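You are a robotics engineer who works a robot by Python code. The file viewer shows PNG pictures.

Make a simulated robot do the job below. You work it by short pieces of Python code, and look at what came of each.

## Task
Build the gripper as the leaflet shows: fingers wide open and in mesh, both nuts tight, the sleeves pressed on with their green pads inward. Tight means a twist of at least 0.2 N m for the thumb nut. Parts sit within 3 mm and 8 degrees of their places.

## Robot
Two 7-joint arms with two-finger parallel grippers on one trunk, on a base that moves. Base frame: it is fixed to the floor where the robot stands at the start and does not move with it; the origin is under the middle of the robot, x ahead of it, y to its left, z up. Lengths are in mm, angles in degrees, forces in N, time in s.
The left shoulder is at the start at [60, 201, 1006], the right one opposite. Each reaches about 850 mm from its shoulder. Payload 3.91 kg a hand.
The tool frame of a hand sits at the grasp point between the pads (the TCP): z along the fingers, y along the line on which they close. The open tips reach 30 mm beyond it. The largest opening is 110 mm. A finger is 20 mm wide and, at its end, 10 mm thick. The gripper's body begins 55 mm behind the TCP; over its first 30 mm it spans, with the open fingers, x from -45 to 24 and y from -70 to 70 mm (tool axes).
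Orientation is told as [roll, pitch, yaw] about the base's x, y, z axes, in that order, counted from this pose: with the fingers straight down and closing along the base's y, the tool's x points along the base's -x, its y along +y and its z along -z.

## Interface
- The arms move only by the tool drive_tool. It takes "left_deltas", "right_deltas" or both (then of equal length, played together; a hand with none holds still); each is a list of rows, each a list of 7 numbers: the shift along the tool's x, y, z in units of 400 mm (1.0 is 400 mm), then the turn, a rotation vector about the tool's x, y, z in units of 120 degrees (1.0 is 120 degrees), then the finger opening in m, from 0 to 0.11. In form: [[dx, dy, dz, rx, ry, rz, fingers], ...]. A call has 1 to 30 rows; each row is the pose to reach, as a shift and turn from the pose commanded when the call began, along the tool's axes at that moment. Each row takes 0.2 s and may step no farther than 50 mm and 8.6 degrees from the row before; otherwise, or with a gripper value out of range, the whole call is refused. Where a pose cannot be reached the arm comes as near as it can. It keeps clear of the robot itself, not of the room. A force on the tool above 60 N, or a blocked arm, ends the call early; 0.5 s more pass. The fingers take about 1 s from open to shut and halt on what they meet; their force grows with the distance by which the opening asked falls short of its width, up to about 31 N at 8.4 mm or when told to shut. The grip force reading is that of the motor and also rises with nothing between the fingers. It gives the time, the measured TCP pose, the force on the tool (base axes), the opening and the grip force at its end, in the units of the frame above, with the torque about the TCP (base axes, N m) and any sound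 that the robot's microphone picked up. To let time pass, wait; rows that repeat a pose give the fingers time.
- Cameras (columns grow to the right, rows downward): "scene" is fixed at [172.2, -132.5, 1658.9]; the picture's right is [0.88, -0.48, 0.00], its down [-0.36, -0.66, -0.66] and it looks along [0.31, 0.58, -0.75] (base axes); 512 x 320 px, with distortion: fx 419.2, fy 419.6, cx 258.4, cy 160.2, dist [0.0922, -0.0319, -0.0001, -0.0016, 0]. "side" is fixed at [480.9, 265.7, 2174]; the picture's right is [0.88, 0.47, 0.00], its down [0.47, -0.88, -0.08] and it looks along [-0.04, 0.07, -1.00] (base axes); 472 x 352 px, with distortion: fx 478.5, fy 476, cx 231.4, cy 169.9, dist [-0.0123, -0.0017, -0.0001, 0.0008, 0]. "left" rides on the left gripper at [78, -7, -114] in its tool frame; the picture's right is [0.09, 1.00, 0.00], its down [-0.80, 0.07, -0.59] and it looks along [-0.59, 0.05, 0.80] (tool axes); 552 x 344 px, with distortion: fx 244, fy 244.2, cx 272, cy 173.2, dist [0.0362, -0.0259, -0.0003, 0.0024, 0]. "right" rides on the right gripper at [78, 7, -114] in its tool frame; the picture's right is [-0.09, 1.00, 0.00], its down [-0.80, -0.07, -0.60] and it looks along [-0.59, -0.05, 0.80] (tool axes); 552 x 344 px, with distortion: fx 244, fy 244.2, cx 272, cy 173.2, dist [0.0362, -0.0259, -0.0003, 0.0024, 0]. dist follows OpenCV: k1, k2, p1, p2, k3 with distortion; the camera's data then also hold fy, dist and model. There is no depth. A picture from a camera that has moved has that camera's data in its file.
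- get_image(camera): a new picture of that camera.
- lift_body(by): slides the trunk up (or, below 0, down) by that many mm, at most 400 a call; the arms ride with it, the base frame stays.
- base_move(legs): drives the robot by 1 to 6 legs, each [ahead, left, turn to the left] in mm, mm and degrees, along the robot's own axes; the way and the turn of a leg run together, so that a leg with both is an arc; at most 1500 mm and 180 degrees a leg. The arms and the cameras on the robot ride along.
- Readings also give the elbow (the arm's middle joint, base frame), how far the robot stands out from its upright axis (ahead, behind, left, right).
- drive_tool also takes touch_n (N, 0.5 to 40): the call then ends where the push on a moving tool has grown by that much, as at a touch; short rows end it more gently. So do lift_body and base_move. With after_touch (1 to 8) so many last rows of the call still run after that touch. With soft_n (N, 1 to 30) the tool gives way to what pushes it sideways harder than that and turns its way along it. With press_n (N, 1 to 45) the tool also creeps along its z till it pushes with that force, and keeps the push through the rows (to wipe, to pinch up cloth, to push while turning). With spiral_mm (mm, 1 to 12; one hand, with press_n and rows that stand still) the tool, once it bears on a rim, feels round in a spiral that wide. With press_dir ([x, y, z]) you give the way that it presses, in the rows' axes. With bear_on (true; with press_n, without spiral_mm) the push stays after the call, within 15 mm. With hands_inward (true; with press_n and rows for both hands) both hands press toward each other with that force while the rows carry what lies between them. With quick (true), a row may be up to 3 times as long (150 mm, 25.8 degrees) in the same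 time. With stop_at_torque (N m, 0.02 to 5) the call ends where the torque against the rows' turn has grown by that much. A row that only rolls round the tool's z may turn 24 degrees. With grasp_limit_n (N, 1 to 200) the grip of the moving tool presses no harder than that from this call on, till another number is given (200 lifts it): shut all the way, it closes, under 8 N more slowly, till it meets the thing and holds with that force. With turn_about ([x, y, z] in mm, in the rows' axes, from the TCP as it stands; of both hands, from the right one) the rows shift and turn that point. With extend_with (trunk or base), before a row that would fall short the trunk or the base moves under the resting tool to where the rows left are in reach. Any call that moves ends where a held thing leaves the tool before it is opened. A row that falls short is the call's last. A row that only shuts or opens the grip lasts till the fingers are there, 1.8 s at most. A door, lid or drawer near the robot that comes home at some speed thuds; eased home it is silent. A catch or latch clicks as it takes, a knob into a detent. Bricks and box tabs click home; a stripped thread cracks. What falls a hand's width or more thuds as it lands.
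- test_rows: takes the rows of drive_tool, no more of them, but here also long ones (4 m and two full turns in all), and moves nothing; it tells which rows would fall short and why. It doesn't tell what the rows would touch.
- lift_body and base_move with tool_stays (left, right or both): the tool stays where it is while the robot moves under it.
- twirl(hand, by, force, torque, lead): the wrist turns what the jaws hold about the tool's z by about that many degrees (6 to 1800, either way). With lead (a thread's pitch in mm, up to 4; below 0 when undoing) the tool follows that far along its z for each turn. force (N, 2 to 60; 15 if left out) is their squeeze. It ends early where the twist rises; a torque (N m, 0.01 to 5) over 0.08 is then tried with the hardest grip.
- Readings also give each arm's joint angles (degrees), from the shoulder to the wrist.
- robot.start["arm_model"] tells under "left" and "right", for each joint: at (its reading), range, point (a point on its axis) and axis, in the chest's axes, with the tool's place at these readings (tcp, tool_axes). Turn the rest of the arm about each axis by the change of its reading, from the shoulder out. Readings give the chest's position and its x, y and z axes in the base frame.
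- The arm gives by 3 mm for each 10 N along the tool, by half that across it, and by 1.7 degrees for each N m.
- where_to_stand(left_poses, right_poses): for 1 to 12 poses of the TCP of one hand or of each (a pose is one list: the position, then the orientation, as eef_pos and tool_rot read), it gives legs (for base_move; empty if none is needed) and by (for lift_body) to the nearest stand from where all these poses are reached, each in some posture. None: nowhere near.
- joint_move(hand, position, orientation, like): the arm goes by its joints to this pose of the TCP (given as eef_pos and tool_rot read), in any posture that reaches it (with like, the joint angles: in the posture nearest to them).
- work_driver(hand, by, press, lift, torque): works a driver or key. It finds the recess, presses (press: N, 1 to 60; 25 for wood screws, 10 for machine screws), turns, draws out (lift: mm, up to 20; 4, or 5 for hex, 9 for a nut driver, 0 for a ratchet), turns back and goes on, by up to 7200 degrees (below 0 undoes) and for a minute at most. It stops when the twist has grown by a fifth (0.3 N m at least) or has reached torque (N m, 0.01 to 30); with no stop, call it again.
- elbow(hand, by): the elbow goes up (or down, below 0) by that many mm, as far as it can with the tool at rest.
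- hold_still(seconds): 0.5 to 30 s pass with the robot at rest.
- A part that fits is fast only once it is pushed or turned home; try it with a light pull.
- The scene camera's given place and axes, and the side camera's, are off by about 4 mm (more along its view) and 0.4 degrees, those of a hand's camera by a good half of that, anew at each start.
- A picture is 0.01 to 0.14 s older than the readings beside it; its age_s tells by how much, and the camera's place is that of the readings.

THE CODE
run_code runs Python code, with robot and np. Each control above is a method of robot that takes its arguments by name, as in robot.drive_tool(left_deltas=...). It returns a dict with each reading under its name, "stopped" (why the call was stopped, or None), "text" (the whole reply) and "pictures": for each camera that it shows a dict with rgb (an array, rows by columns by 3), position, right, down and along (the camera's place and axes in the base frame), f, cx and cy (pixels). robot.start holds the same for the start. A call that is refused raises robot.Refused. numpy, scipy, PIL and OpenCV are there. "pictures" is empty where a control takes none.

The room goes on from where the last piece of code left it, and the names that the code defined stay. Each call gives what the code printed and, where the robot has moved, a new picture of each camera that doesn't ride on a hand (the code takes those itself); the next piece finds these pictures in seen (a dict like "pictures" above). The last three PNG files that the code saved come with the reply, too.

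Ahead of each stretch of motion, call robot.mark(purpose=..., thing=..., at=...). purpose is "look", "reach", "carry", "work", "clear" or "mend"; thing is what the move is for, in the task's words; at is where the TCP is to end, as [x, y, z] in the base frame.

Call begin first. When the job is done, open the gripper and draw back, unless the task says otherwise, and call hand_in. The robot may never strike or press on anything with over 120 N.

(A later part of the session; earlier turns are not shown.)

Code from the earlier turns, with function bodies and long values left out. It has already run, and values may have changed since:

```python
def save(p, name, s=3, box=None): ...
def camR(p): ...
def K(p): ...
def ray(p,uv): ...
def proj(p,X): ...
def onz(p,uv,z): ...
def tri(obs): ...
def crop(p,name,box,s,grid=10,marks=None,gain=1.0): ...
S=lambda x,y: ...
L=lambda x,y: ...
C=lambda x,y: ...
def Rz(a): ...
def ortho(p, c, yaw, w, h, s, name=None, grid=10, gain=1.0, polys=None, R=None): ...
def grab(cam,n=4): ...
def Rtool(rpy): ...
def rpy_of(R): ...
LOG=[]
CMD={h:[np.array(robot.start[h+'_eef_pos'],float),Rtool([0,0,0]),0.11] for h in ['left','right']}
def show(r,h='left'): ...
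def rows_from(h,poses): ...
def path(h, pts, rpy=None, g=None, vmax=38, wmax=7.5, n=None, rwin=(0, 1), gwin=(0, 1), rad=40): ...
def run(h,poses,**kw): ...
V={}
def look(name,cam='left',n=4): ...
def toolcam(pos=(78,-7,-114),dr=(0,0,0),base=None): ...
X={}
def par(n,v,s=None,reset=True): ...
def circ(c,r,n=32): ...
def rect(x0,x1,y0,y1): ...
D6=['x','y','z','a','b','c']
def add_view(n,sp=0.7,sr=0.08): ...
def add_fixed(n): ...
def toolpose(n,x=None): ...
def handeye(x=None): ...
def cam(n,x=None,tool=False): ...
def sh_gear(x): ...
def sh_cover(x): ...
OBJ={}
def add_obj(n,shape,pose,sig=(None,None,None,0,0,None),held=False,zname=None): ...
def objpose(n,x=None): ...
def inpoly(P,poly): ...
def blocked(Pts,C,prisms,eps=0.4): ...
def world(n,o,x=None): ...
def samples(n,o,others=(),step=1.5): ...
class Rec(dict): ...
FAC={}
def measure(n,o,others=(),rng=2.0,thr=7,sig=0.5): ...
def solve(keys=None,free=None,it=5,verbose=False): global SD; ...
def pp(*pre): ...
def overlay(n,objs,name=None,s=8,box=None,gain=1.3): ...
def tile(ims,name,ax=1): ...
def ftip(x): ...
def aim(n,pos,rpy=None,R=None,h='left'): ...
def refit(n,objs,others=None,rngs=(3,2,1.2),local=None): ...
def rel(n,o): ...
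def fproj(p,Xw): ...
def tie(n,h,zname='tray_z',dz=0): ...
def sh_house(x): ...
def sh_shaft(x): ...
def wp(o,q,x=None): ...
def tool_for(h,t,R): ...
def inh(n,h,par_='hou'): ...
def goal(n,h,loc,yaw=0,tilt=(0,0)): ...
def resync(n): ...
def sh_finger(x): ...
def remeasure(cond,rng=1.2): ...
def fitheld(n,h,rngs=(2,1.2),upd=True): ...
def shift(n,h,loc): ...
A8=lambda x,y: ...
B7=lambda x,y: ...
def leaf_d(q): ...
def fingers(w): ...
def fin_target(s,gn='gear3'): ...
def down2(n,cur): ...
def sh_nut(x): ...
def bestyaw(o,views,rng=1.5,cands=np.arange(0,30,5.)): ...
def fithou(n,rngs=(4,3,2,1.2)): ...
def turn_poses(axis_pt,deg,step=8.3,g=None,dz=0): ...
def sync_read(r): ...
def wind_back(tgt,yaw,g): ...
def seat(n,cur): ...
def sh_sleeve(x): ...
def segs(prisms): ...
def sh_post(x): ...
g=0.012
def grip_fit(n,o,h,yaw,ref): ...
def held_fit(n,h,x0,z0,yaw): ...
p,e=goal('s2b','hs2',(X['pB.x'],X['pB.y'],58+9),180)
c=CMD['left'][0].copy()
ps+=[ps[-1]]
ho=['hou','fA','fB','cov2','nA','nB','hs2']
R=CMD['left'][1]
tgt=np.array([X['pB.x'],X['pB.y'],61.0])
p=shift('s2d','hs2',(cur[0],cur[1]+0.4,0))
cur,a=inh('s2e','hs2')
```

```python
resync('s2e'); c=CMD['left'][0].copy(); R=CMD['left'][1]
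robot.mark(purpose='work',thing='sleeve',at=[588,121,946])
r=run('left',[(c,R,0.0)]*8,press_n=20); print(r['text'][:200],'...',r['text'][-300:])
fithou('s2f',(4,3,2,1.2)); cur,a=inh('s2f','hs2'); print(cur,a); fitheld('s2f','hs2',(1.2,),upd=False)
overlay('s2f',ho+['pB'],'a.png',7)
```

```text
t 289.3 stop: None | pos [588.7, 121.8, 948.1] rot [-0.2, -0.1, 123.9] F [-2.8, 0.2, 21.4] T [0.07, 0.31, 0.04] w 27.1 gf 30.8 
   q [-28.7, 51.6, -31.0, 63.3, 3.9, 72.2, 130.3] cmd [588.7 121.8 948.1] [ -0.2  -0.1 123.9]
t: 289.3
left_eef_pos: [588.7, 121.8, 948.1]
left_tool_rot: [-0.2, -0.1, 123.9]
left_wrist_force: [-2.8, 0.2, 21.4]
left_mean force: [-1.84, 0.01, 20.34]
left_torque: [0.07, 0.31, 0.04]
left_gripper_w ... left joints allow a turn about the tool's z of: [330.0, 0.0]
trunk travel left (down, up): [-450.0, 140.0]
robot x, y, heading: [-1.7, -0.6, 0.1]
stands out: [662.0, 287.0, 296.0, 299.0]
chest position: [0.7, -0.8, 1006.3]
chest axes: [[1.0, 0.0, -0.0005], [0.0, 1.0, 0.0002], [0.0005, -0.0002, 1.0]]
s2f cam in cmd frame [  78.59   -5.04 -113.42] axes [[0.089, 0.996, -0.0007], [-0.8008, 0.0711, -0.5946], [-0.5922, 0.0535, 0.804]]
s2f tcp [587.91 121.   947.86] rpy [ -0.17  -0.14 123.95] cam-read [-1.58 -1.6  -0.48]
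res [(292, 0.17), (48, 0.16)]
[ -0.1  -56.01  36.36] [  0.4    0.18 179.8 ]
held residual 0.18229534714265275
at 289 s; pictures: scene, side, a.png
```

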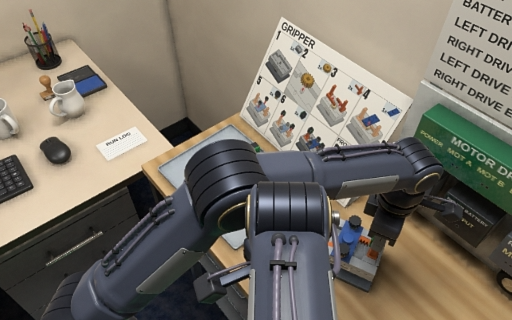

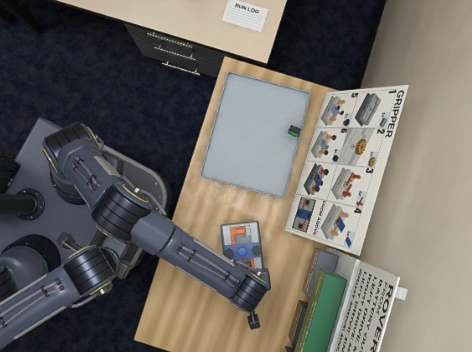

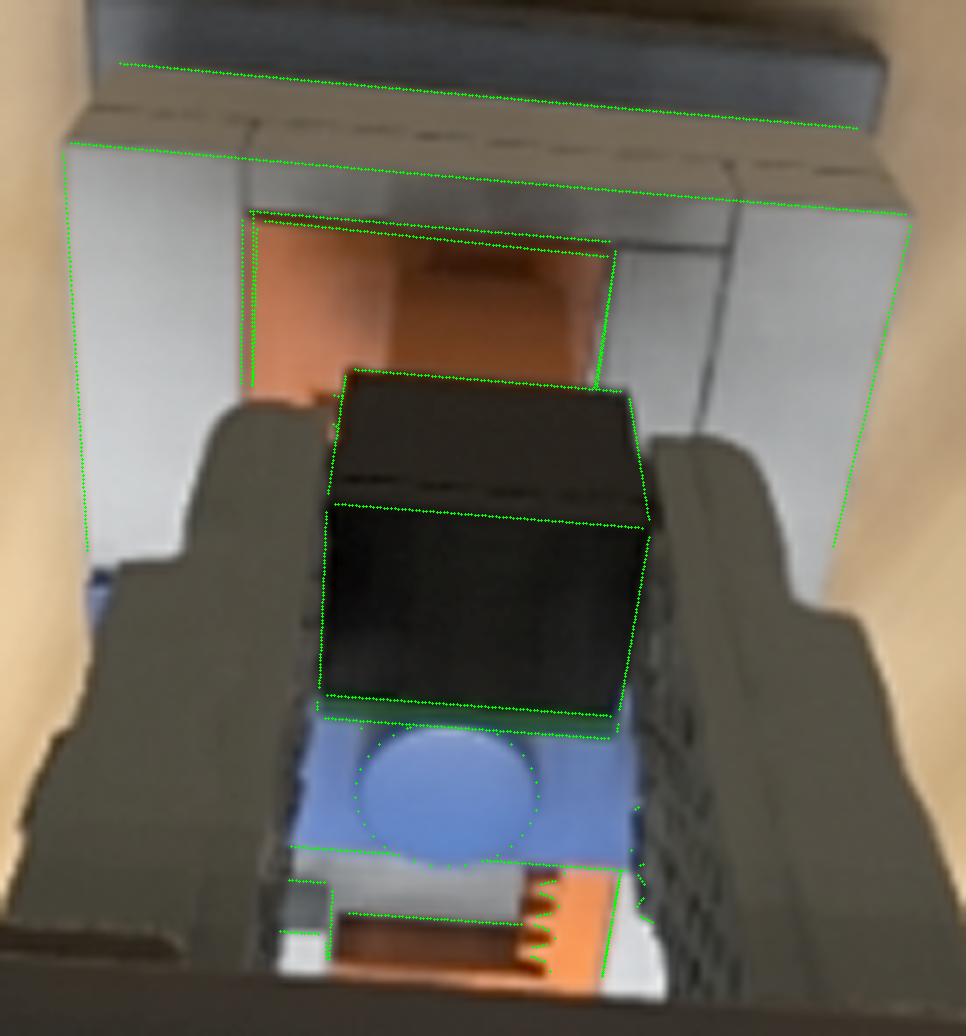

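```python
print([k for k in LOG[-1] if 'sound' in k or 'click' in k],[k for k in LOG[-2] if 'sound' in k or 'click' in k])
resync('s2f'); c=CMD['left'][0].copy(); R=CMD['left'][1]
r=run('left',[(c+[0,0,d],R,0.0) for d in (3,6,7,7)]); print(r.get('left_mean force'))
fithou('s2g',(4,3,2,1.2)); print(inh('s2g','hs2'))
```

```text
[] []
t 290.2 stop: None | pos [589.3, 121.3, 946.4] rot [-0.1, 0.0, 123.9] F [0.1, -0.7, 2.9] T [-0.07, 0.12, 0.01] w 27.1 gf 31.2 
   q [-28.8, 51.4, -31.0, 63.5, 4.0, 72.2, 130.3] cmd [588.47 121.15 954.79] [ -0.21  -0.09 123.92]
None
s2g cam in cmd frame [  76.66   -7.19 -104.91] axes [[0.0878, 0.9961, -0.0036], [-0.8019, 0.0685, -0.5935], [-0.591, 0.055, 0.8048]]
s2g tcp [588.42 121.7  946.05] rpy [ -0.05  -0.04 123.93] cam-read [-1.76  0.8  -0.7 ]
res [(288, 0.17), (49, 0.17)]
(array([  0.14, -55.8 ,  36.1 ]), array([  0.46,   0.03, 179.8 ]))
at 290 s; pictures: scene, side
```

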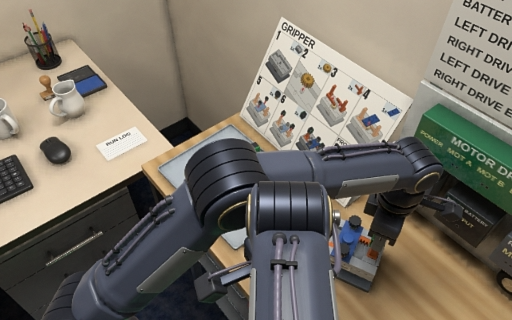

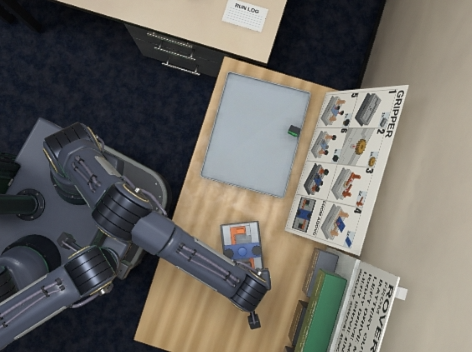

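```python
c=CMD['left'][0].copy()
r=run('left',[(c+[0,0,2.8],R,0.0)]*3); print(r.get('left_mean force'))
fithou('s2h',(4,3,2,1.2)); print(inh('s2h','hs2'))
tile([crop(V[n],None,(215,55,335,135),6,grid=0,gain=1.4) for n in ['s2g','s2h']],'a.png')
```

```text
t 290.9 stop: None | pos [589.1, 121.7, 946.9] rot [-0.1, 0.0, 124.0] F [-1.3, -0.9, -3.4] T [-0.11, 0.05, 0.06] w 27.1 gf 31.4 
   q [-28.8, 51.2, -31.1, 63.7, 4.0, 72.2, 130.3] cmd [588.47 121.15 957.59] [ -0.21  -0.09 123.92]
[-0.25, -0.02, -1.28]
s2h cam in cmd frame [  78.15   -7.27 -104.61] axes [[0.0885, 0.9961, -0.0026], [-0.8024, 0.0698, -0.5927], [-0.5902, 0.0545, 0.8054]]
s2h tcp [588.84 121.28 947.51] rpy [ -0.08  -0.01 124.  ] cam-read [-0.53 -0.85  1.21]
res [(284, 0.18), (45, 0.16)]
(array([  0.06, -55.45,  36.65]), array([  0.49,   0.06, 179.84]))
at 291 s; pictures: scene, side, a.png
```

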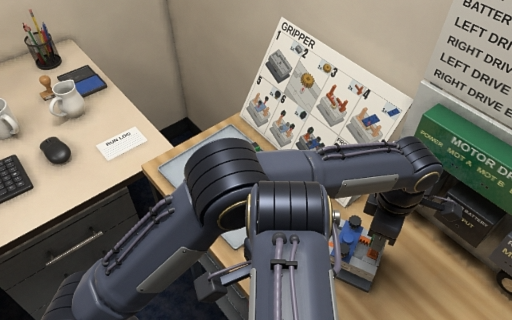

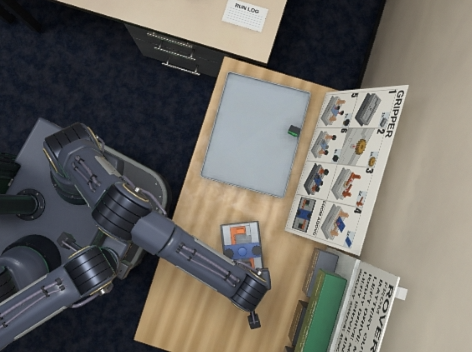

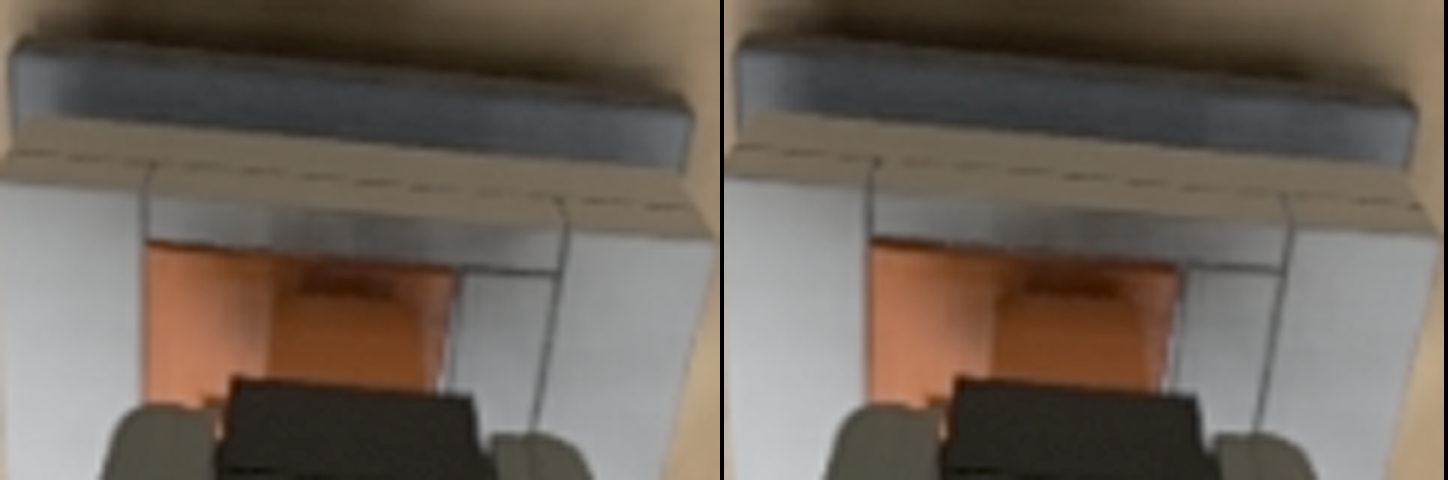

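```python
r=robot.hold_still(seconds=0.5); show(r); print(r.get('left_mean force'))
fithou('s2i',(3,2,1.2)); print(inh('s2i','hs2'))
```

```text
t 291.4 stop: None | pos [589.1, 121.7, 946.9] rot [0.0, 0.0, 124.0] F [-0.4, -1.0, -3.5] T [-0.15, 0.04, 0.03] w 27.1 gf 31.5 
   q [-28.8, 51.2, -31.0, 63.7, 4.0, 72.2, 130.3] cmd [588.47 121.15 957.59] [ -0.21  -0.09 123.92]
[-0.51, -0.21, -2.36]
s2i cam in cmd frame [  78.07   -7.32 -104.61] axes [[0.0886, 0.9961, -0.0029], [-0.8027, 0.0697, -0.5923], [-0.5898, 0.0548, 0.8057]]
s2i tcp [588.83 121.29 947.49] rpy [ -0.02   0.01 124.  ] cam-read [-0.53 -0.82  1.18]
res [(288, 0.19), (46, 0.18)]
(array([  0.13, -55.44,  36.69]), array([  0.51,   0.01, 179.85]))
at 291 s; pictures: scene, side
```

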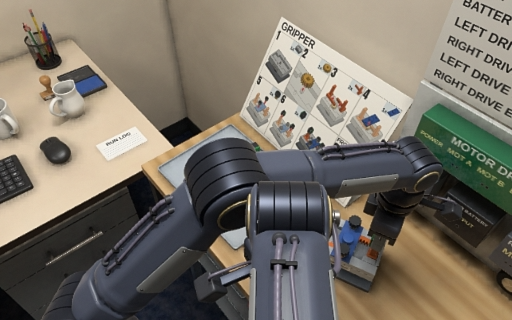

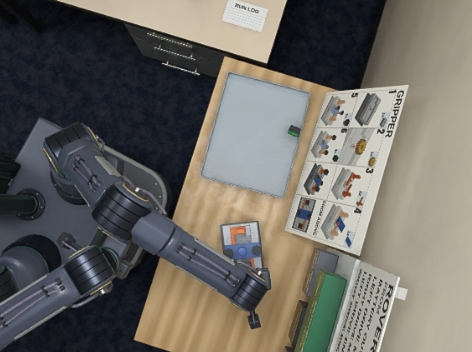

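```python
robot.mark(purpose='clear',thing='sleeve',at=[588,121,985])
c=CMD['left'][0]+[0,0,-2.0]
r=run('left',[(c,R,0.0),(c,R,0.039)])
add_obj('sB',sh_sleeve,[0,-55.7,36,0,0,180],(1,1,1,0,0,2)); OBJ['sB']['parent']='hou'
ho=['hou','fA','fB','cov2','nA','nB','sB']
fithou('s2j',(3,2,1.2)); resync('s2j')
for rg in (3,2,1.2):
    measure('s2j','sB',ho,rg,thr=3); solve([('s2j','sB')],free=lambda u:u.startswith('sB'))
pp('sB'); overlay('s2j',ho,'c.png',6)
tg=np.array([X['s1.x'],X['s1.y'],X['tray_z']+41.5+18])
robot.mark(purpose='reach',thing='second sleeve',at=[528,537,846])
c=CMD['left'][0].copy()
ps=path('left',[c+[0,0,45],(535,340,992),tg+[-3,0,70],tg],[0,0,X['s1.c']+90],0.039,vmax=44,rwin=(0.2,0.8),rad=25); print(len(ps))
r=run('left',ps)
look('s1a'); add_view('s1a')
for rg in (5,4,3,2,1.2):
    measure('s1a','s1',['s1'],rg,thr=3); solve([('s1a','s1')],free=lambda u:u.startswith('s1a.'))
print(rel('s1a','s1')); pp('s1a'); overlay('s1a',['s1'],'b.png',10,gain=1.8); save(V['s1a'],'a.png',2.5)
```

```text
t 292.3 stop: None | pos [588.9, 121.5, 946.4] rot [0.0, 0.0, 124.0] F [0.8, 0.4, -0.6] T [0.05, 0.04, -0.02] w 39.1 gf 0.2 
   q [-28.8, 51.2, -31.0, 63.7, 4.0, 72.1, 130.3] cmd [588.47 121.15 955.59] [ -0.21  -0.09 123.92]
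s2j cam in cmd frame [  78.18   -7.13 -106.11] axes [[0.0887, 0.996, -0.0035], [-0.8026, 0.0694, -0.5925], [-0.5899, 0.0554, 0.8056]]
s2j tcp [588.64 121.07 947.  ] rpy [ -0.01   0.   124.01] cam-read [-0.52 -0.85  1.2 ]
res [(312, 0.19), (72, 0.17)]
sB.x=0.18(0.05)  sB.y=-56.24(0.16)  sB.z=37.44(0.27)  sB.a=0.00(0.00)  sB.b=0.00(0.00)  sB.c=179.77(0.28)
17
t 296.3 stop: None | pos [528.7, 538.1, 863.6] rot [0.0, 0.0, 93.8] F [0.0, -0.3, -0.1] T [0.0, 0.06, 0.01] w 39.1 gf 0.1 
   q [20.3, 48.5, -26.5, 54.1, 3.8, 68.2, 56.3] cmd [528.21 537.15 864.54] [ 0.    0.   93.71]
s1a cam in cmd frame [  77.05   -8.32 -113.96] axes [[0.089, 0.996, -0.0002], [-0.8004, 0.0714, -0.5952], [-0.5928, 0.0531, 0.8036]]
s1a tcp [528.98 538.24 864.13] rpy [ 0.01 -0.06 93.81] cam-read [0.56 0.28 1.06]
(array([ -0.61,   0.52, -59.34]), array([ -0.06,  -0.01, -90.11]))
s1a.x=-0.28(0.10)  s1a.y=-0.51(0.19)  s1a.z=0.25(0.38)  s1a.a=0.00(0.08)  s1a.b=-0.00(0.08)  s1a.c=0.02(0.08)
at 296 s; pictures: scene, side, c.png, b.png, a.png
```

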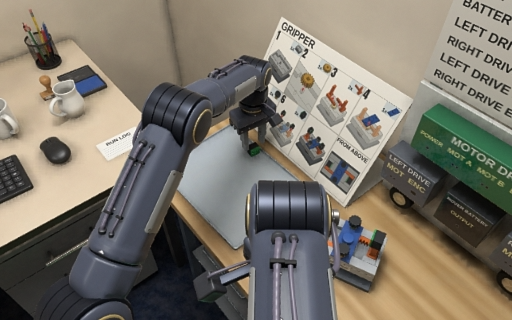

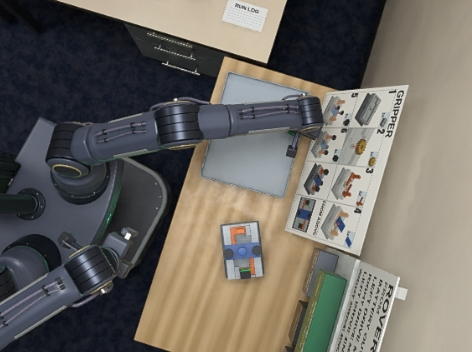

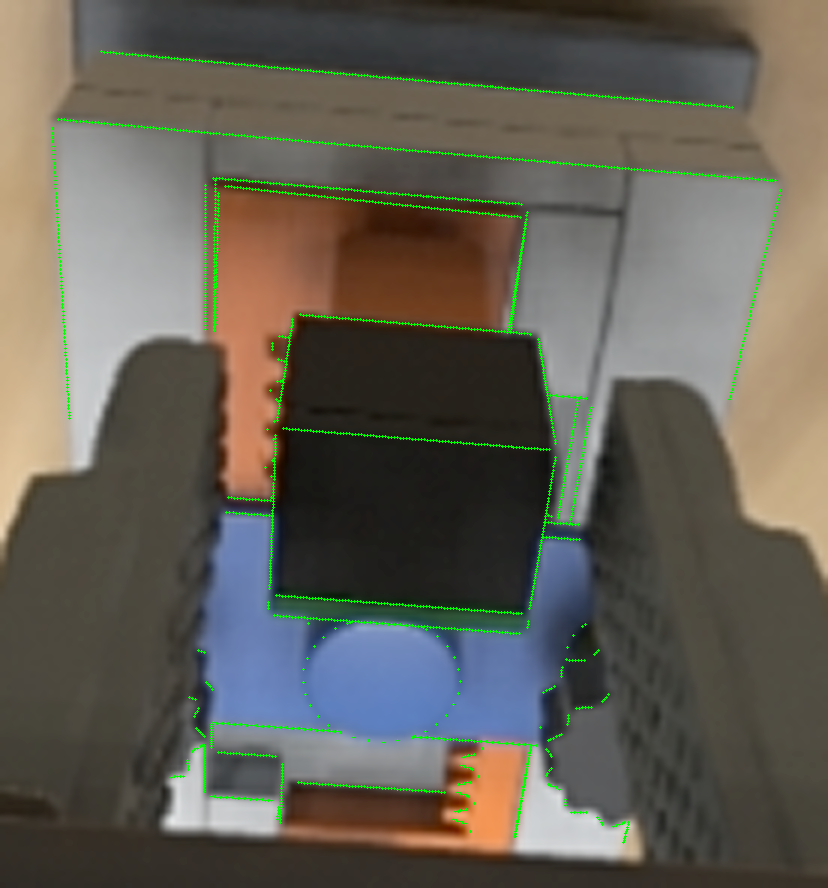

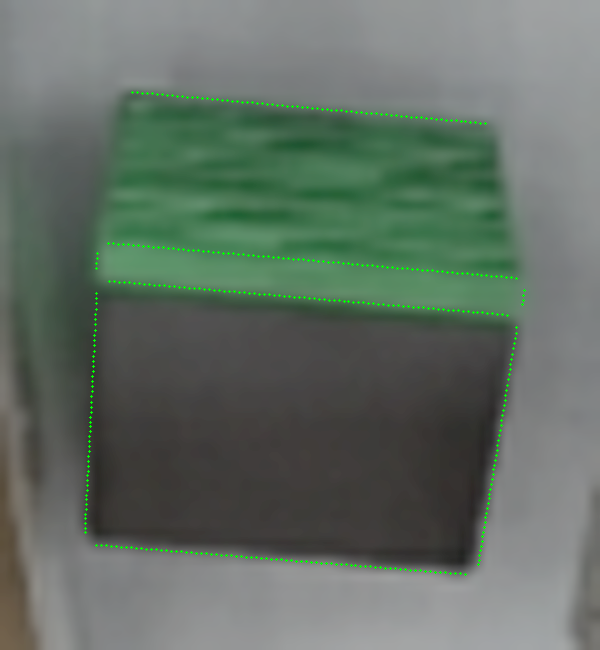

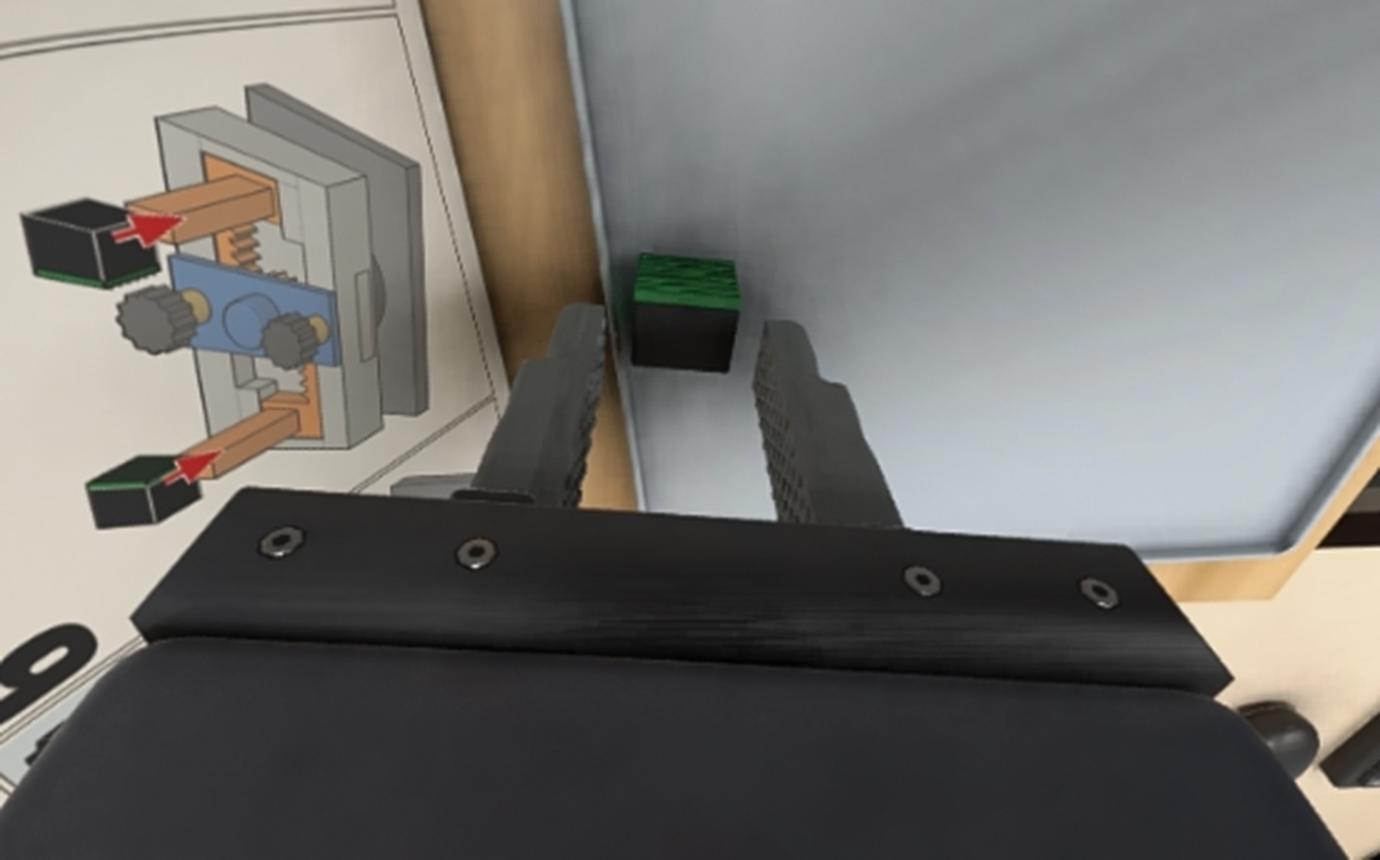

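```python
resync('s1a')
tg=np.array([X['s1.x'],X['s1.y'],X['tray_z']+42]); c=CMD['left'][0]; tg[:2]=c[:2]+0.55*(tg-c)[:2]
ps=path('left',[tg],[0,0,X['s1.c']+90],n=4); ps+=[(ps[-1][0],ps[-1][1],0.012)]
r=run('left',ps); g=0.012
look('s1b'); add_view('s1b'); d,a=rel('s1b','s1'); print(d,a)
add_obj('hs1',sh_sleeve,[d[0],0,d[2],0,0,-90],(3,.3,0.7,0.3,0.3,.4),held=True)
for rng in (5,4,3,2,1.5,1.2):
    measure('s1b','hs1',[],rng,thr=5 if rng>2 else 3); solve([('s1b','hs1')],free=lambda u:u.startswith('hs1'))
pp('hs1'); print(len(FAC[('s1b','hs1')](X)),np.median(abs(FAC[('s1b','hs1')](X)))*.5); overlay('s1b',['hs1'],'b.png',12,gain=1.8)
```

```text
t 298.1 stop: None | pos [529.5, 539.5, 847.2] rot [0.1, 0.0, 93.8] F [0.5, -0.5, 0.5] T [0.01, -0.04, -0.04] w 27.1 gf 31.1 
   q [20.9, 49.9, -26.3, 54.6, 4.1, 66.3, 56.1] cmd [528.43 537.41 847.04] [ 0.    0.   93.71]
s1b cam in cmd frame [  79.24   -7.15 -114.56] axes [[0.0876, 0.9962, -0.0008], [-0.8001, 0.0699, -0.5958], [-0.5934, 0.0529, 0.8032]]
s1b tcp [528.99 537.99 847.51] rpy [ 0.08 -0.08 93.77] cam-read [-1.02 -3.03  0.61]
[ -0.84   0.78 -42.46] [ -0.08  -0.08 -90.06]
hs1.x=-0.50(0.18)  hs1.y=-0.01(0.13)  hs1.z=-42.33(0.33)  hs1.a=-0.12(0.19)  hs1.b=-0.01(0.26)  hs1.c=-90.06(0.25)
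144 0.1482918973462718
at 298 s; pictures: scene, side, b.png
```

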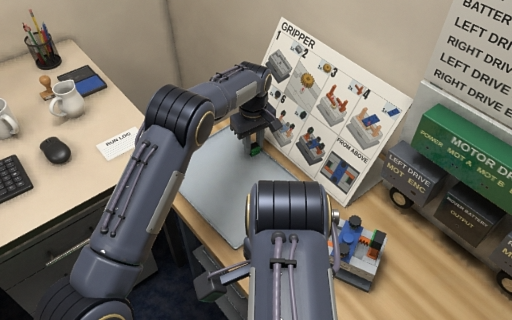

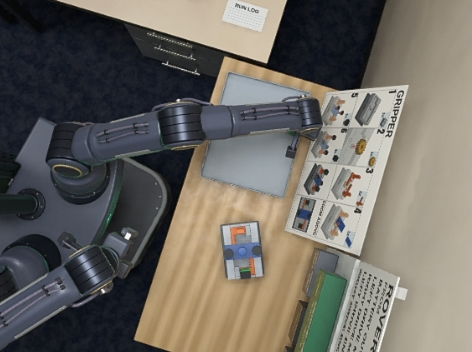

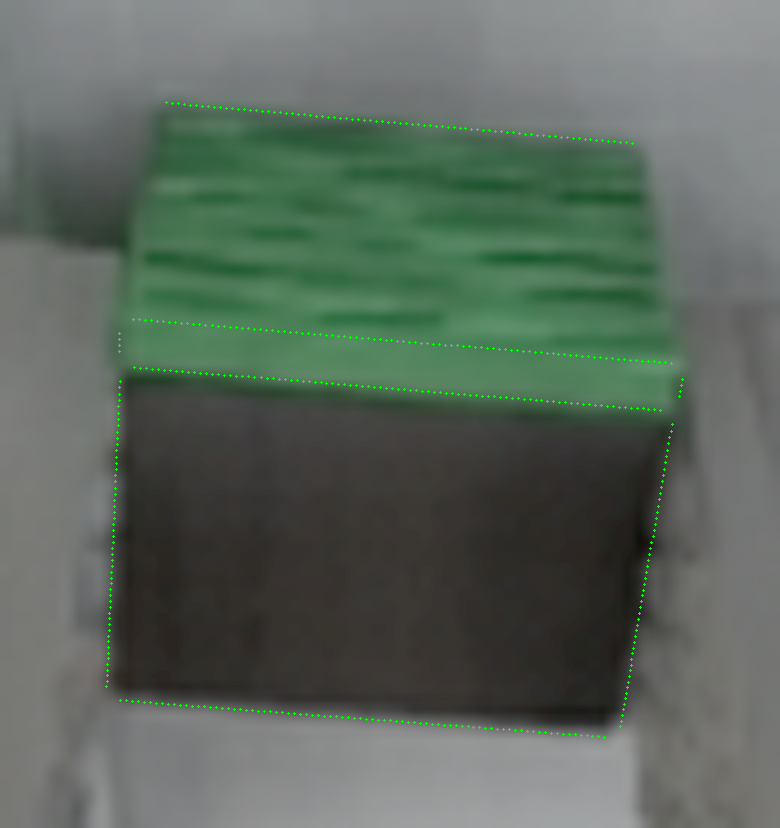

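```python
resync('s1b')
p,e=goal('s1b','hs1',(X['pA.x'],X['pA.y'],58+9),0); print(p,e)
robot.mark(purpose='carry',thing='second sleeve',at=[round(p[0]),round(p[1]),949])
c=CMD['left'][0].copy()
ps=path('left',[c+[-3,0,60],(522,330,1000),[p[0],p[1],1000],p],e,vmax=40,rwin=(0.2,0.85),rad=30); ps+=[ps[-1]]; print(len(ps))
r=run('left',ps)
ho=['hou','fA','fB','cov2','nA','nB','sB','hs1']
fithou('s1c',(5,4,3,2,1.2)); fitheld('s1c','hs1',upd=False); cur,a=inh('s1c','hs1'); print(cur,a)
overlay('s1c',ho+['pA'],'a.png',5)
```

```text
[524.83 215.7  980.09] [  0.01  -0.12 124.29]
15
t 301.3 stop: None | pos [523.8, 215.9, 978.7] rot [-0.1, -0.1, 124.0] F [1.3, 1.9, -0.1] T [0.0, 0.02, 0.0] w 27.1 gf 31.4 
   q [-28.2, 35.0, -34.7, 80.8, -1.3, 68.6, 123.2] cmd [524.83 215.7  980.09] [  0.01  -0.12 124.29]
s1c cam in cmd frame [  77.29   -3.26 -112.46] axes [[0.0853, 0.9964, 0.0037], [-0.8009, 0.0708, -0.5946], [-0.5927, 0.0477, 0.804]]
s1c tcp [522.74 215.28 978.68] rpy [ -0.15  -0.15 124.09] cam-read [-2.12 -1.24 -0.04]
res [(291, 0.19), (116, 0.2)]
held residual 0.19226171834984834
[-1.14 57.18 64.49] [ 0.05 -0.16 -0.09]
at 301 s; pictures: scene, side, a.png
```

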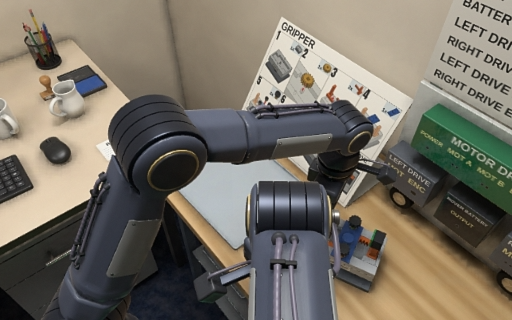

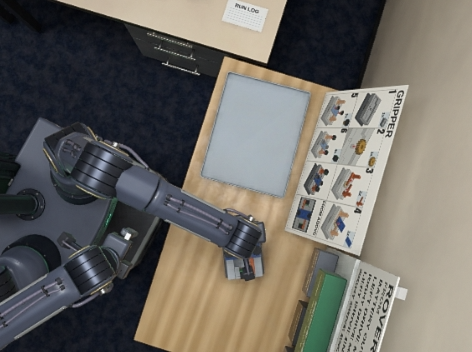

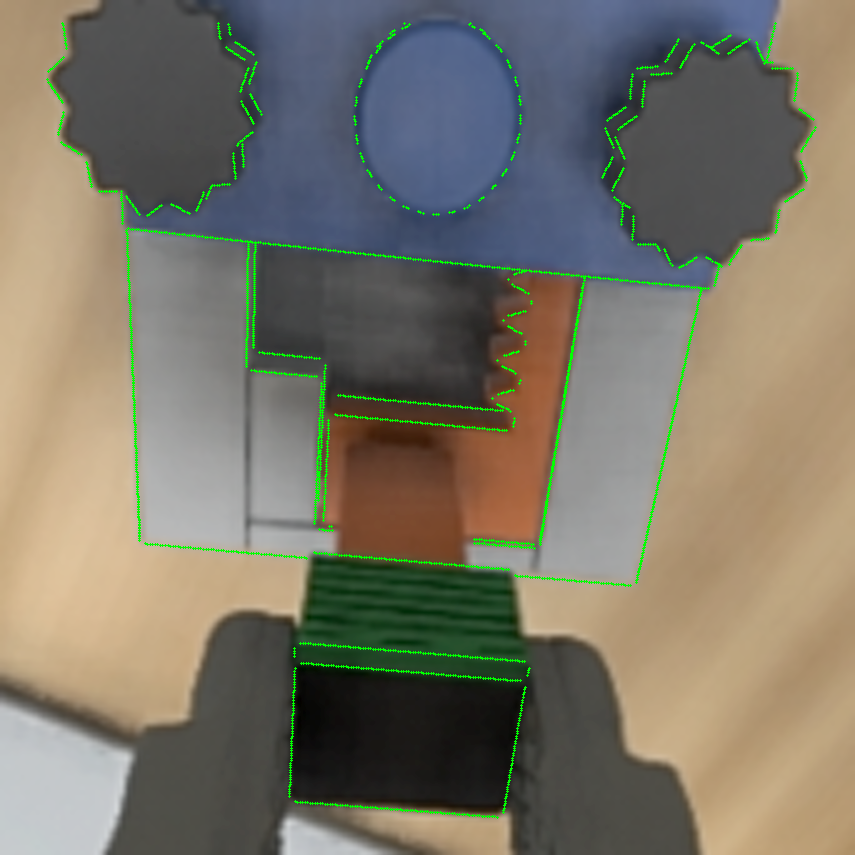

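```python
R=CMD['left'][1]; X['fA.x']=0.25
tgt=np.array([X['pA.x'],X['pA.y'],60.5]); p=shift('s1c','hs1',np.r_[cur[:2]+0.65*(tgt-cur)[:2],tgt[2]])
r=run('left',path('left',[p],n=2)+[(p,R,g)])
fithou('s1d',(3,2,1.2)); cur,a=inh('s1d','hs1'); print(cur,a,tgt)
def slide_on():
    p=shift('s1d','hs1',np.r_[cur[:2]+0.55*(tgt-cur)[:2],0])
    r=run('left',[(p+[0,0,d],R,g) for d in (59,58,57,56,54,51,47,43,40,38,36,35,34,33)],touch_n=4)
    fithou('s1e',(4,3,2,1.2)); print(inh('s1e','hs1')); fitheld('s1e','hs1',(1.2,),upd=False)
    overlay('s1e',ho+['pA'],'a.png',5)
if np.linalg.norm((cur-tgt)[:2])<0.9: slide_on()
```

```text
t 302.0 stop: None | pos [525.1, 215.6, 973.8] rot [-0.1, -0.1, 124.0] F [-0.5, -0.2, 0.9] T [0.01, -0.03, -0.01] w 27.1 gf 31.1 
   q [-28.0, 35.3, -34.6, 81.1, -1.1, 68.0, 123.1] cmd [525.95 215.74 976.11] [  0.01  -0.12 124.29]
s1d cam in cmd frame [  77.45   -2.88 -112.25] axes [[0.0824, 0.9966, 0.0028], [-0.8012, 0.0679, -0.5945], [-0.5926, 0.0467, 0.8041]]
s1d tcp [523.89 215.01 974.13] rpy [ -0.12  -0.15 124.01] cam-read [-2.41 -1.17  0.65]
res [(294, 0.19), (121, 0.2)]
[-0.41 56.69 60.44] [ 0.04 -0.11 -0.15] [ 0.33 56.26 60.5 ]
t 305.0 stop: None | pos [525.2, 215.3, 949.8] rot [-0.2, -0.1, 124.0] F [-0.1, 0.4, 3.9] T [-0.16, -0.03, -0.01] w 27.1 gf 30.7 
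   q [-26.9, 37.1, -34.2, 83.3, -0.5, 63.9, 122.7] cmd [526.42 215.78 948.67] [  0.01  -0.12 124.29]
s1e cam in cmd frame [  78.2    -2.52 -114.39] axes [[0.0828, 0.9966, 0.0023], [-0.8021, 0.068, -0.5933], [-0.5914, 0.0473, 0.805]]
s1e tcp [524.26 214.37 949.42] rpy [ -0.16  -0.11 124.02] cam-read [-1.89 -1.86 -0.76]
res [(282, 0.13), (124, 0.19)]
(array([-0.57, 56.23, 35.02]), array([-0.  , -0.18, -0.13]))
held residual 0.1721980553062034
at 305 s; pictures: scene, side, a.png
```

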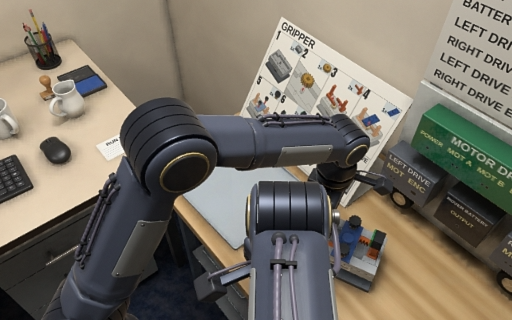

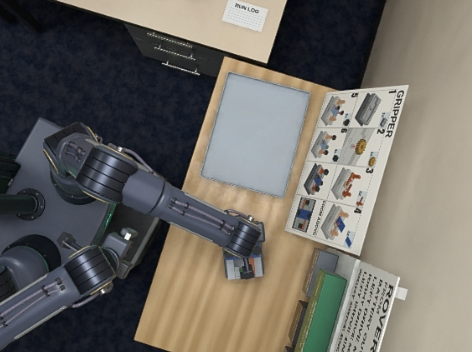

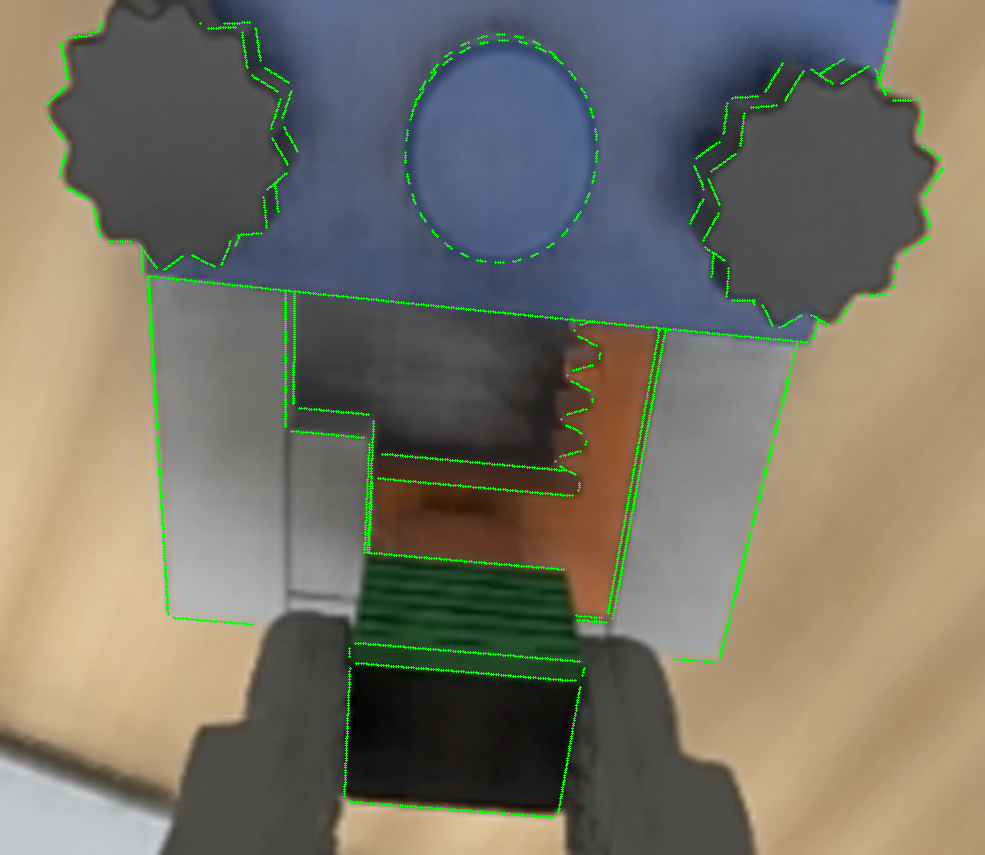

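```python
resync('s1e'); c=CMD['left'][0].copy(); R=CMD['left'][1]
robot.mark(purpose='work',thing='second sleeve',at=[525,215,948])
r=run('left',[(c,R,0.0)]*8,press_n=20); print(r.get('left_mean force'),[k for k in r if 'sound' in k])
fithou('s1f',(4,3,2,1.2)); print(inh('s1f','hs1')); fitheld('s1f','hs1',(1.2,),upd=False)
resync('s1f'); c=CMD['left'][0].copy(); R=CMD['left'][1]
r=run('left',[(c+[0,0,d],R,0.0) for d in (3.5,7,9.5,9.5,9.5,9.5)]); print(r.get('left_mean force'))
fithou('s1g',(4,3,2,1.2)); print(inh('s1g','hs1'))
tile([crop(V[n],None,(215,70,335,180),6,grid=0,gain=1.4) for n in ['s1f','s1g']],'a.png')
```

```text
t 307.2 stop: None | pos [525.4, 215.8, 950.1] rot [-0.1, 0.1, 123.9] F [-2.6, 1.0, 20.6] T [-0.09, 0.2, 0.01] w 27.1 gf 31.6 
   q [-26.6, 37.2, -34.1, 83.0, -0.2, 64.0, 122.4] cmd [525.4 215.8 950.1] [ -0.1   0.1 123.9]
[-1.51, 1.51, 19.75] []
s1f cam in cmd frame [  78.46   -4.6  -113.36] axes [[0.0897, 0.996, 0.0014], [-0.8008, 0.0729, -0.5945], [-0.5922, 0.0522, 0.8041]]
s1f tcp [524.47 214.98 949.82] rpy [ -0.13   0.06 123.97] cam-read [-1.86 -1.64 -0.55]
res [(275, 0.14), (127, 0.2)]
(array([-0.14, 56.37, 35.2 ]), array([-0.16, -0.15, -0.19]))
held residual 0.1766578144460204
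t 308.5 stop: None | pos [524.2, 215.9, 950.4] rot [0.0, 0.3, 124.0] F [0.6, -2.3, -0.7] T [-0.16, -0.13, 0.04] w 27.1 gf 31.7 
   q [-26.8, 36.7, -34.2, 83.6, -0.3, 63.8, 122.5] cmd [524.22 215.56 957.79] [ -0.14   0.05 124.1 ]
[1.14, -2.18, -0.99]
s1g cam in cmd frame [  78.3    -5.97 -105.03] axes [[0.087, 0.9962, -0.0007], [-0.8034, 0.0697, -0.5913], [-0.589, 0.052, 0.8064]]
s1g tcp [523.95 215.18 949.5 ] rpy [ -0.06   0.25 124.04] cam-read [-0.5  -1.44 -1.79]
res [(279, 0.15), (129, 0.22)]
(array([-0.31, 56.9 , 35.23]), array([-0.36, -0.07, -0.09]))
at 309 s; pictures: scene, side, a.png
```

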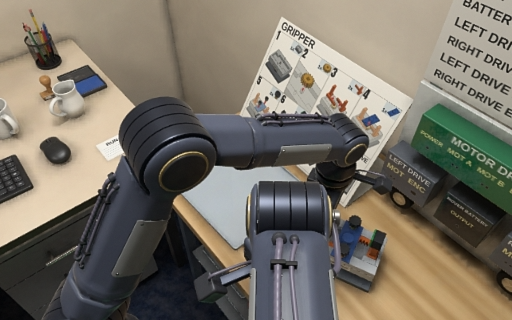

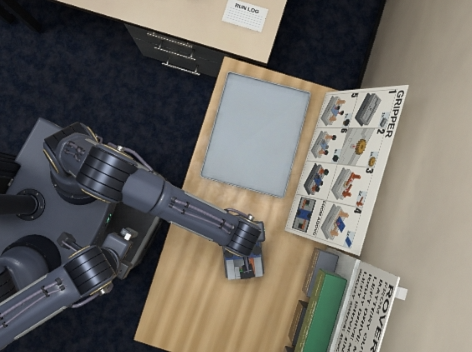

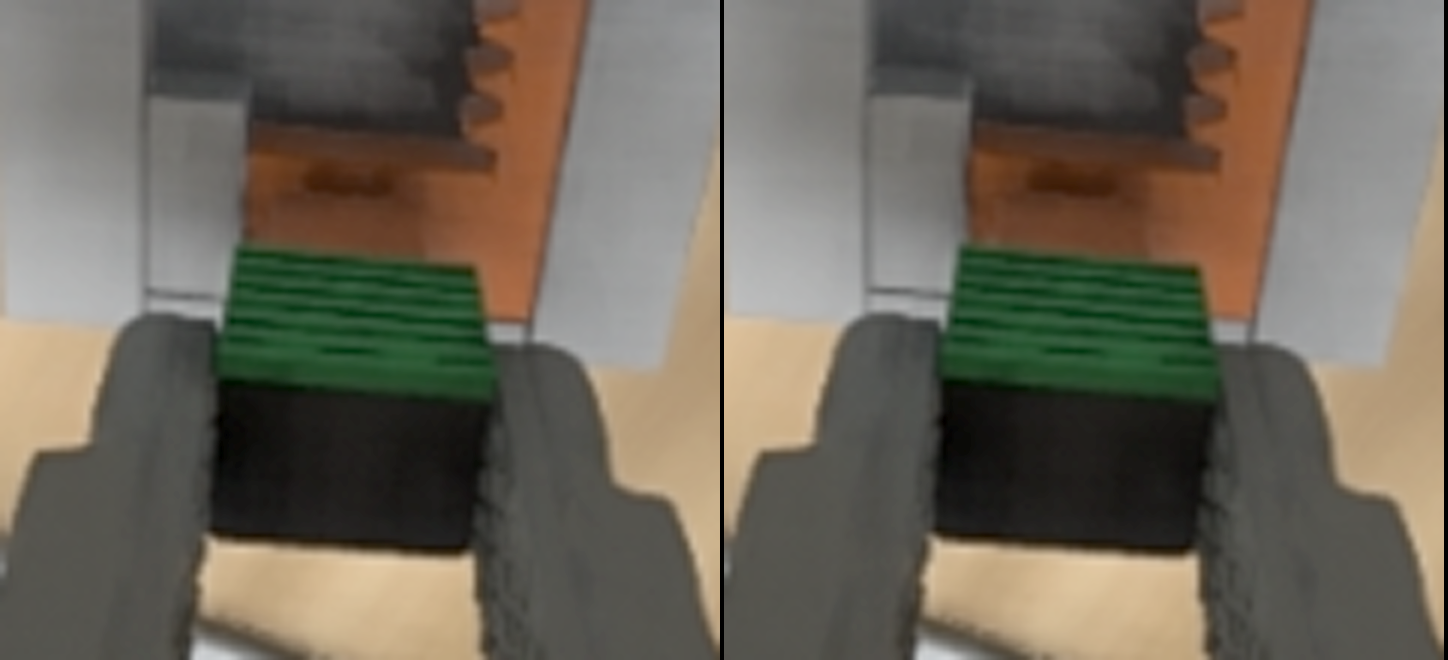

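```python
c=CMD['left'][0]+[0.2,-0.4,1.6]
r=run('left',[(c,R,0.0)]*4); print(r.get('left_mean force'))
fithou('s1h',(4,3,2,1.2)); print(inh('s1h','hs1'))
```

```text
t 309.4 stop: None | pos [524.1, 213.7, 950.1] rot [-0.3, 0.0, 124.0] F [1.9, -2.0, -4.7] T [-0.02, -0.15, 0.07] w 27.1 gf 30.8 
   q [-27.1, 36.8, -34.4, 83.6, -0.5, 63.9, 122.8] cmd [524.42 215.16 959.39] [ -0.14   0.05 124.1 ]
[1.89, -1.63, -5.3]
s1h cam in cmd frame [  77.33   -5.78 -104.44] axes [[0.0878, 0.9961, 0.0017], [-0.7999, 0.0716, -0.5959], [-0.5937, 0.0509, 0.8031]]
s1h tcp [523.53 214.54 950.07] rpy [ -0.26  -0.06 124.07] cam-read [-1.14  1.69 -0.06]
res [(270, 0.16), (127, 0.22)]
(array([-0.54, 56.59, 35.77]), array([-0.05, -0.28, -0.08]))
at 309 s; pictures: scene, side
```

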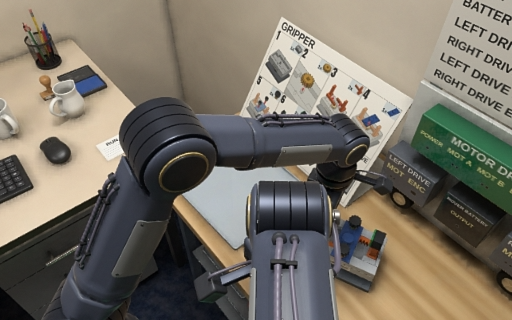

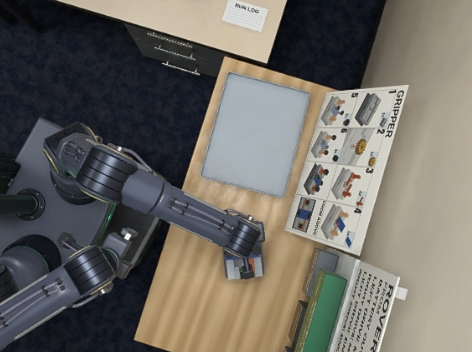

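```python
robot.mark(purpose='clear',thing='second sleeve',at=[450,310,1060])
c=CMD['left'][0]+[0.2,-0.2,-2.4]
r=run('left',[(c,R,0.0),(c,R,0.040)])
add_obj('sA',sh_sleeve,[0,56.3,35.5,0,0,0],(1,1,1,0,0,2)); OBJ['sA']['parent']='hou'
ho=['hou','fA','fB','cov2','nA','nB','sB','sA']
fithou('s1i',(3,2,1.2)); resync('s1i'); c=CMD['left'][0].copy()
ps=path('left',[c+[0,0,60],(450,310,1060)],[0,0,40],0.11,vmax=40,wmax=8.2,rwin=(0.2,1),gwin=(0.3,0.9),rad=30); print(len(ps))
r=run('left',ps)
look('end'); add_view('end'); refit('end',['hou'],ho,rngs=(4,3,2,1.2)); pp('end.')
for rg in (2,1.5,1.2):
    for o in ['sA','sB','cov2']: measure('end',o,ho,rg,thr=3)
    solve([('end',o) for o in ['sA','sB']],free=lambda u:u.startswith(('sA','sB')))
pp('sA','sB'); print({o:round(float(np.median(abs(FAC[('end',o)](X))))*.5,2) for o in ['hou','sA','sB','cov2']})
U=fproj(cam('end'),wp('hou',(0,0,15)))[0].astype(int); box=(max(0,U[0]-85),max(0,U[1]-65),U[0]+85,U[1]+65)
crop(V['end'],'a.png',box,8,grid=0,gain=1.3); overlay('end',ho,'b.png',8,box=box)
look('scE','scene'); look('siE','side')
tile([crop(V['scE'],None,(320,200,400,300),9,grid=0,gain=1.3),crop(V['siE'],None,(210,212,275,287),12,grid=0)],'c.png')
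```

```text
t 310.4 stop: None | pos [524.0, 216.2, 948.9] rot [-0.3, 0.0, 124.0] F [-0.6, 0.9, -0.2] T [0.0, 0.03, 0.0] w 40.0 gf 0.0 
   q [-27.0, 36.9, -34.4, 83.6, -0.5, 63.7, 122.7] cmd [524.62 214.96 956.99] [ -0.14   0.05 124.1 ]
s1i cam in cmd frame [  77.82   -4.72 -105.34] axes [[0.0882, 0.9961, 0.0023], [-0.8001, 0.0722, -0.5956], [-0.5934, 0.0507, 0.8033]]
s1i tcp [523.31 215.19 948.71] rpy [ -0.28  -0.05 124.08] cam-read [-1.39 -2.03 -0.38]
res [(272, 0.12), (128, 0.18)]
18
t 314.5 stop: None | pos [451.5, 310.1, 1061.2] rot [0.0, 0.2, 39.7] F [0.7, -0.7, -0.4] T [0.04, 0.05, -0.01] w 108.7 gf 0.0 
   q [-16.2, 15.0, -22.9, 84.2, -14.3, 80.3, 36.1] cmd [ 450.  310. 1060.] [ 0.  0. 40.]
end cam in cmd frame [  77.18   -7.82 -116.8 ] axes [[0.0828, 0.9966, -0.0007], [-0.8036, 0.0664, -0.5915], [-0.5894, 0.0495, 0.8063]]
end tcp [ 451.32  309.81 1061.9 ] rpy [ 0.01  0.17 39.73] cam-read [-0.37 -0.59  1.4 ]
end.x=0.42(0.23)  end.y=0.20(0.23)  end.z=0.82(0.33)  end.a=0.06(0.06)  end.b=0.06(0.07)  end.c=-0.02(0.04)
sA.x=-0.06(0.20)  sA.y=56.41(0.26)  sA.z=36.06(0.60)  sA.a=0.00(0.00)  sA.b=0.00(0.00)  sA.c=-0.06(0.41)
sB.x=0.26(0.18)  sB.y=-55.79(0.49)  sB.z=35.88(0.56)  sB.a=0.00(0.00)  sB.b=0.00(0.00)  sB.c=179.82(0.41)
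{'hou': 0.14, 'sA': 0.09, 'sB': 0.08, 'cov2': 0.16}
at 314 s; pictures: scene, side, a.png, b.png, c.png
```

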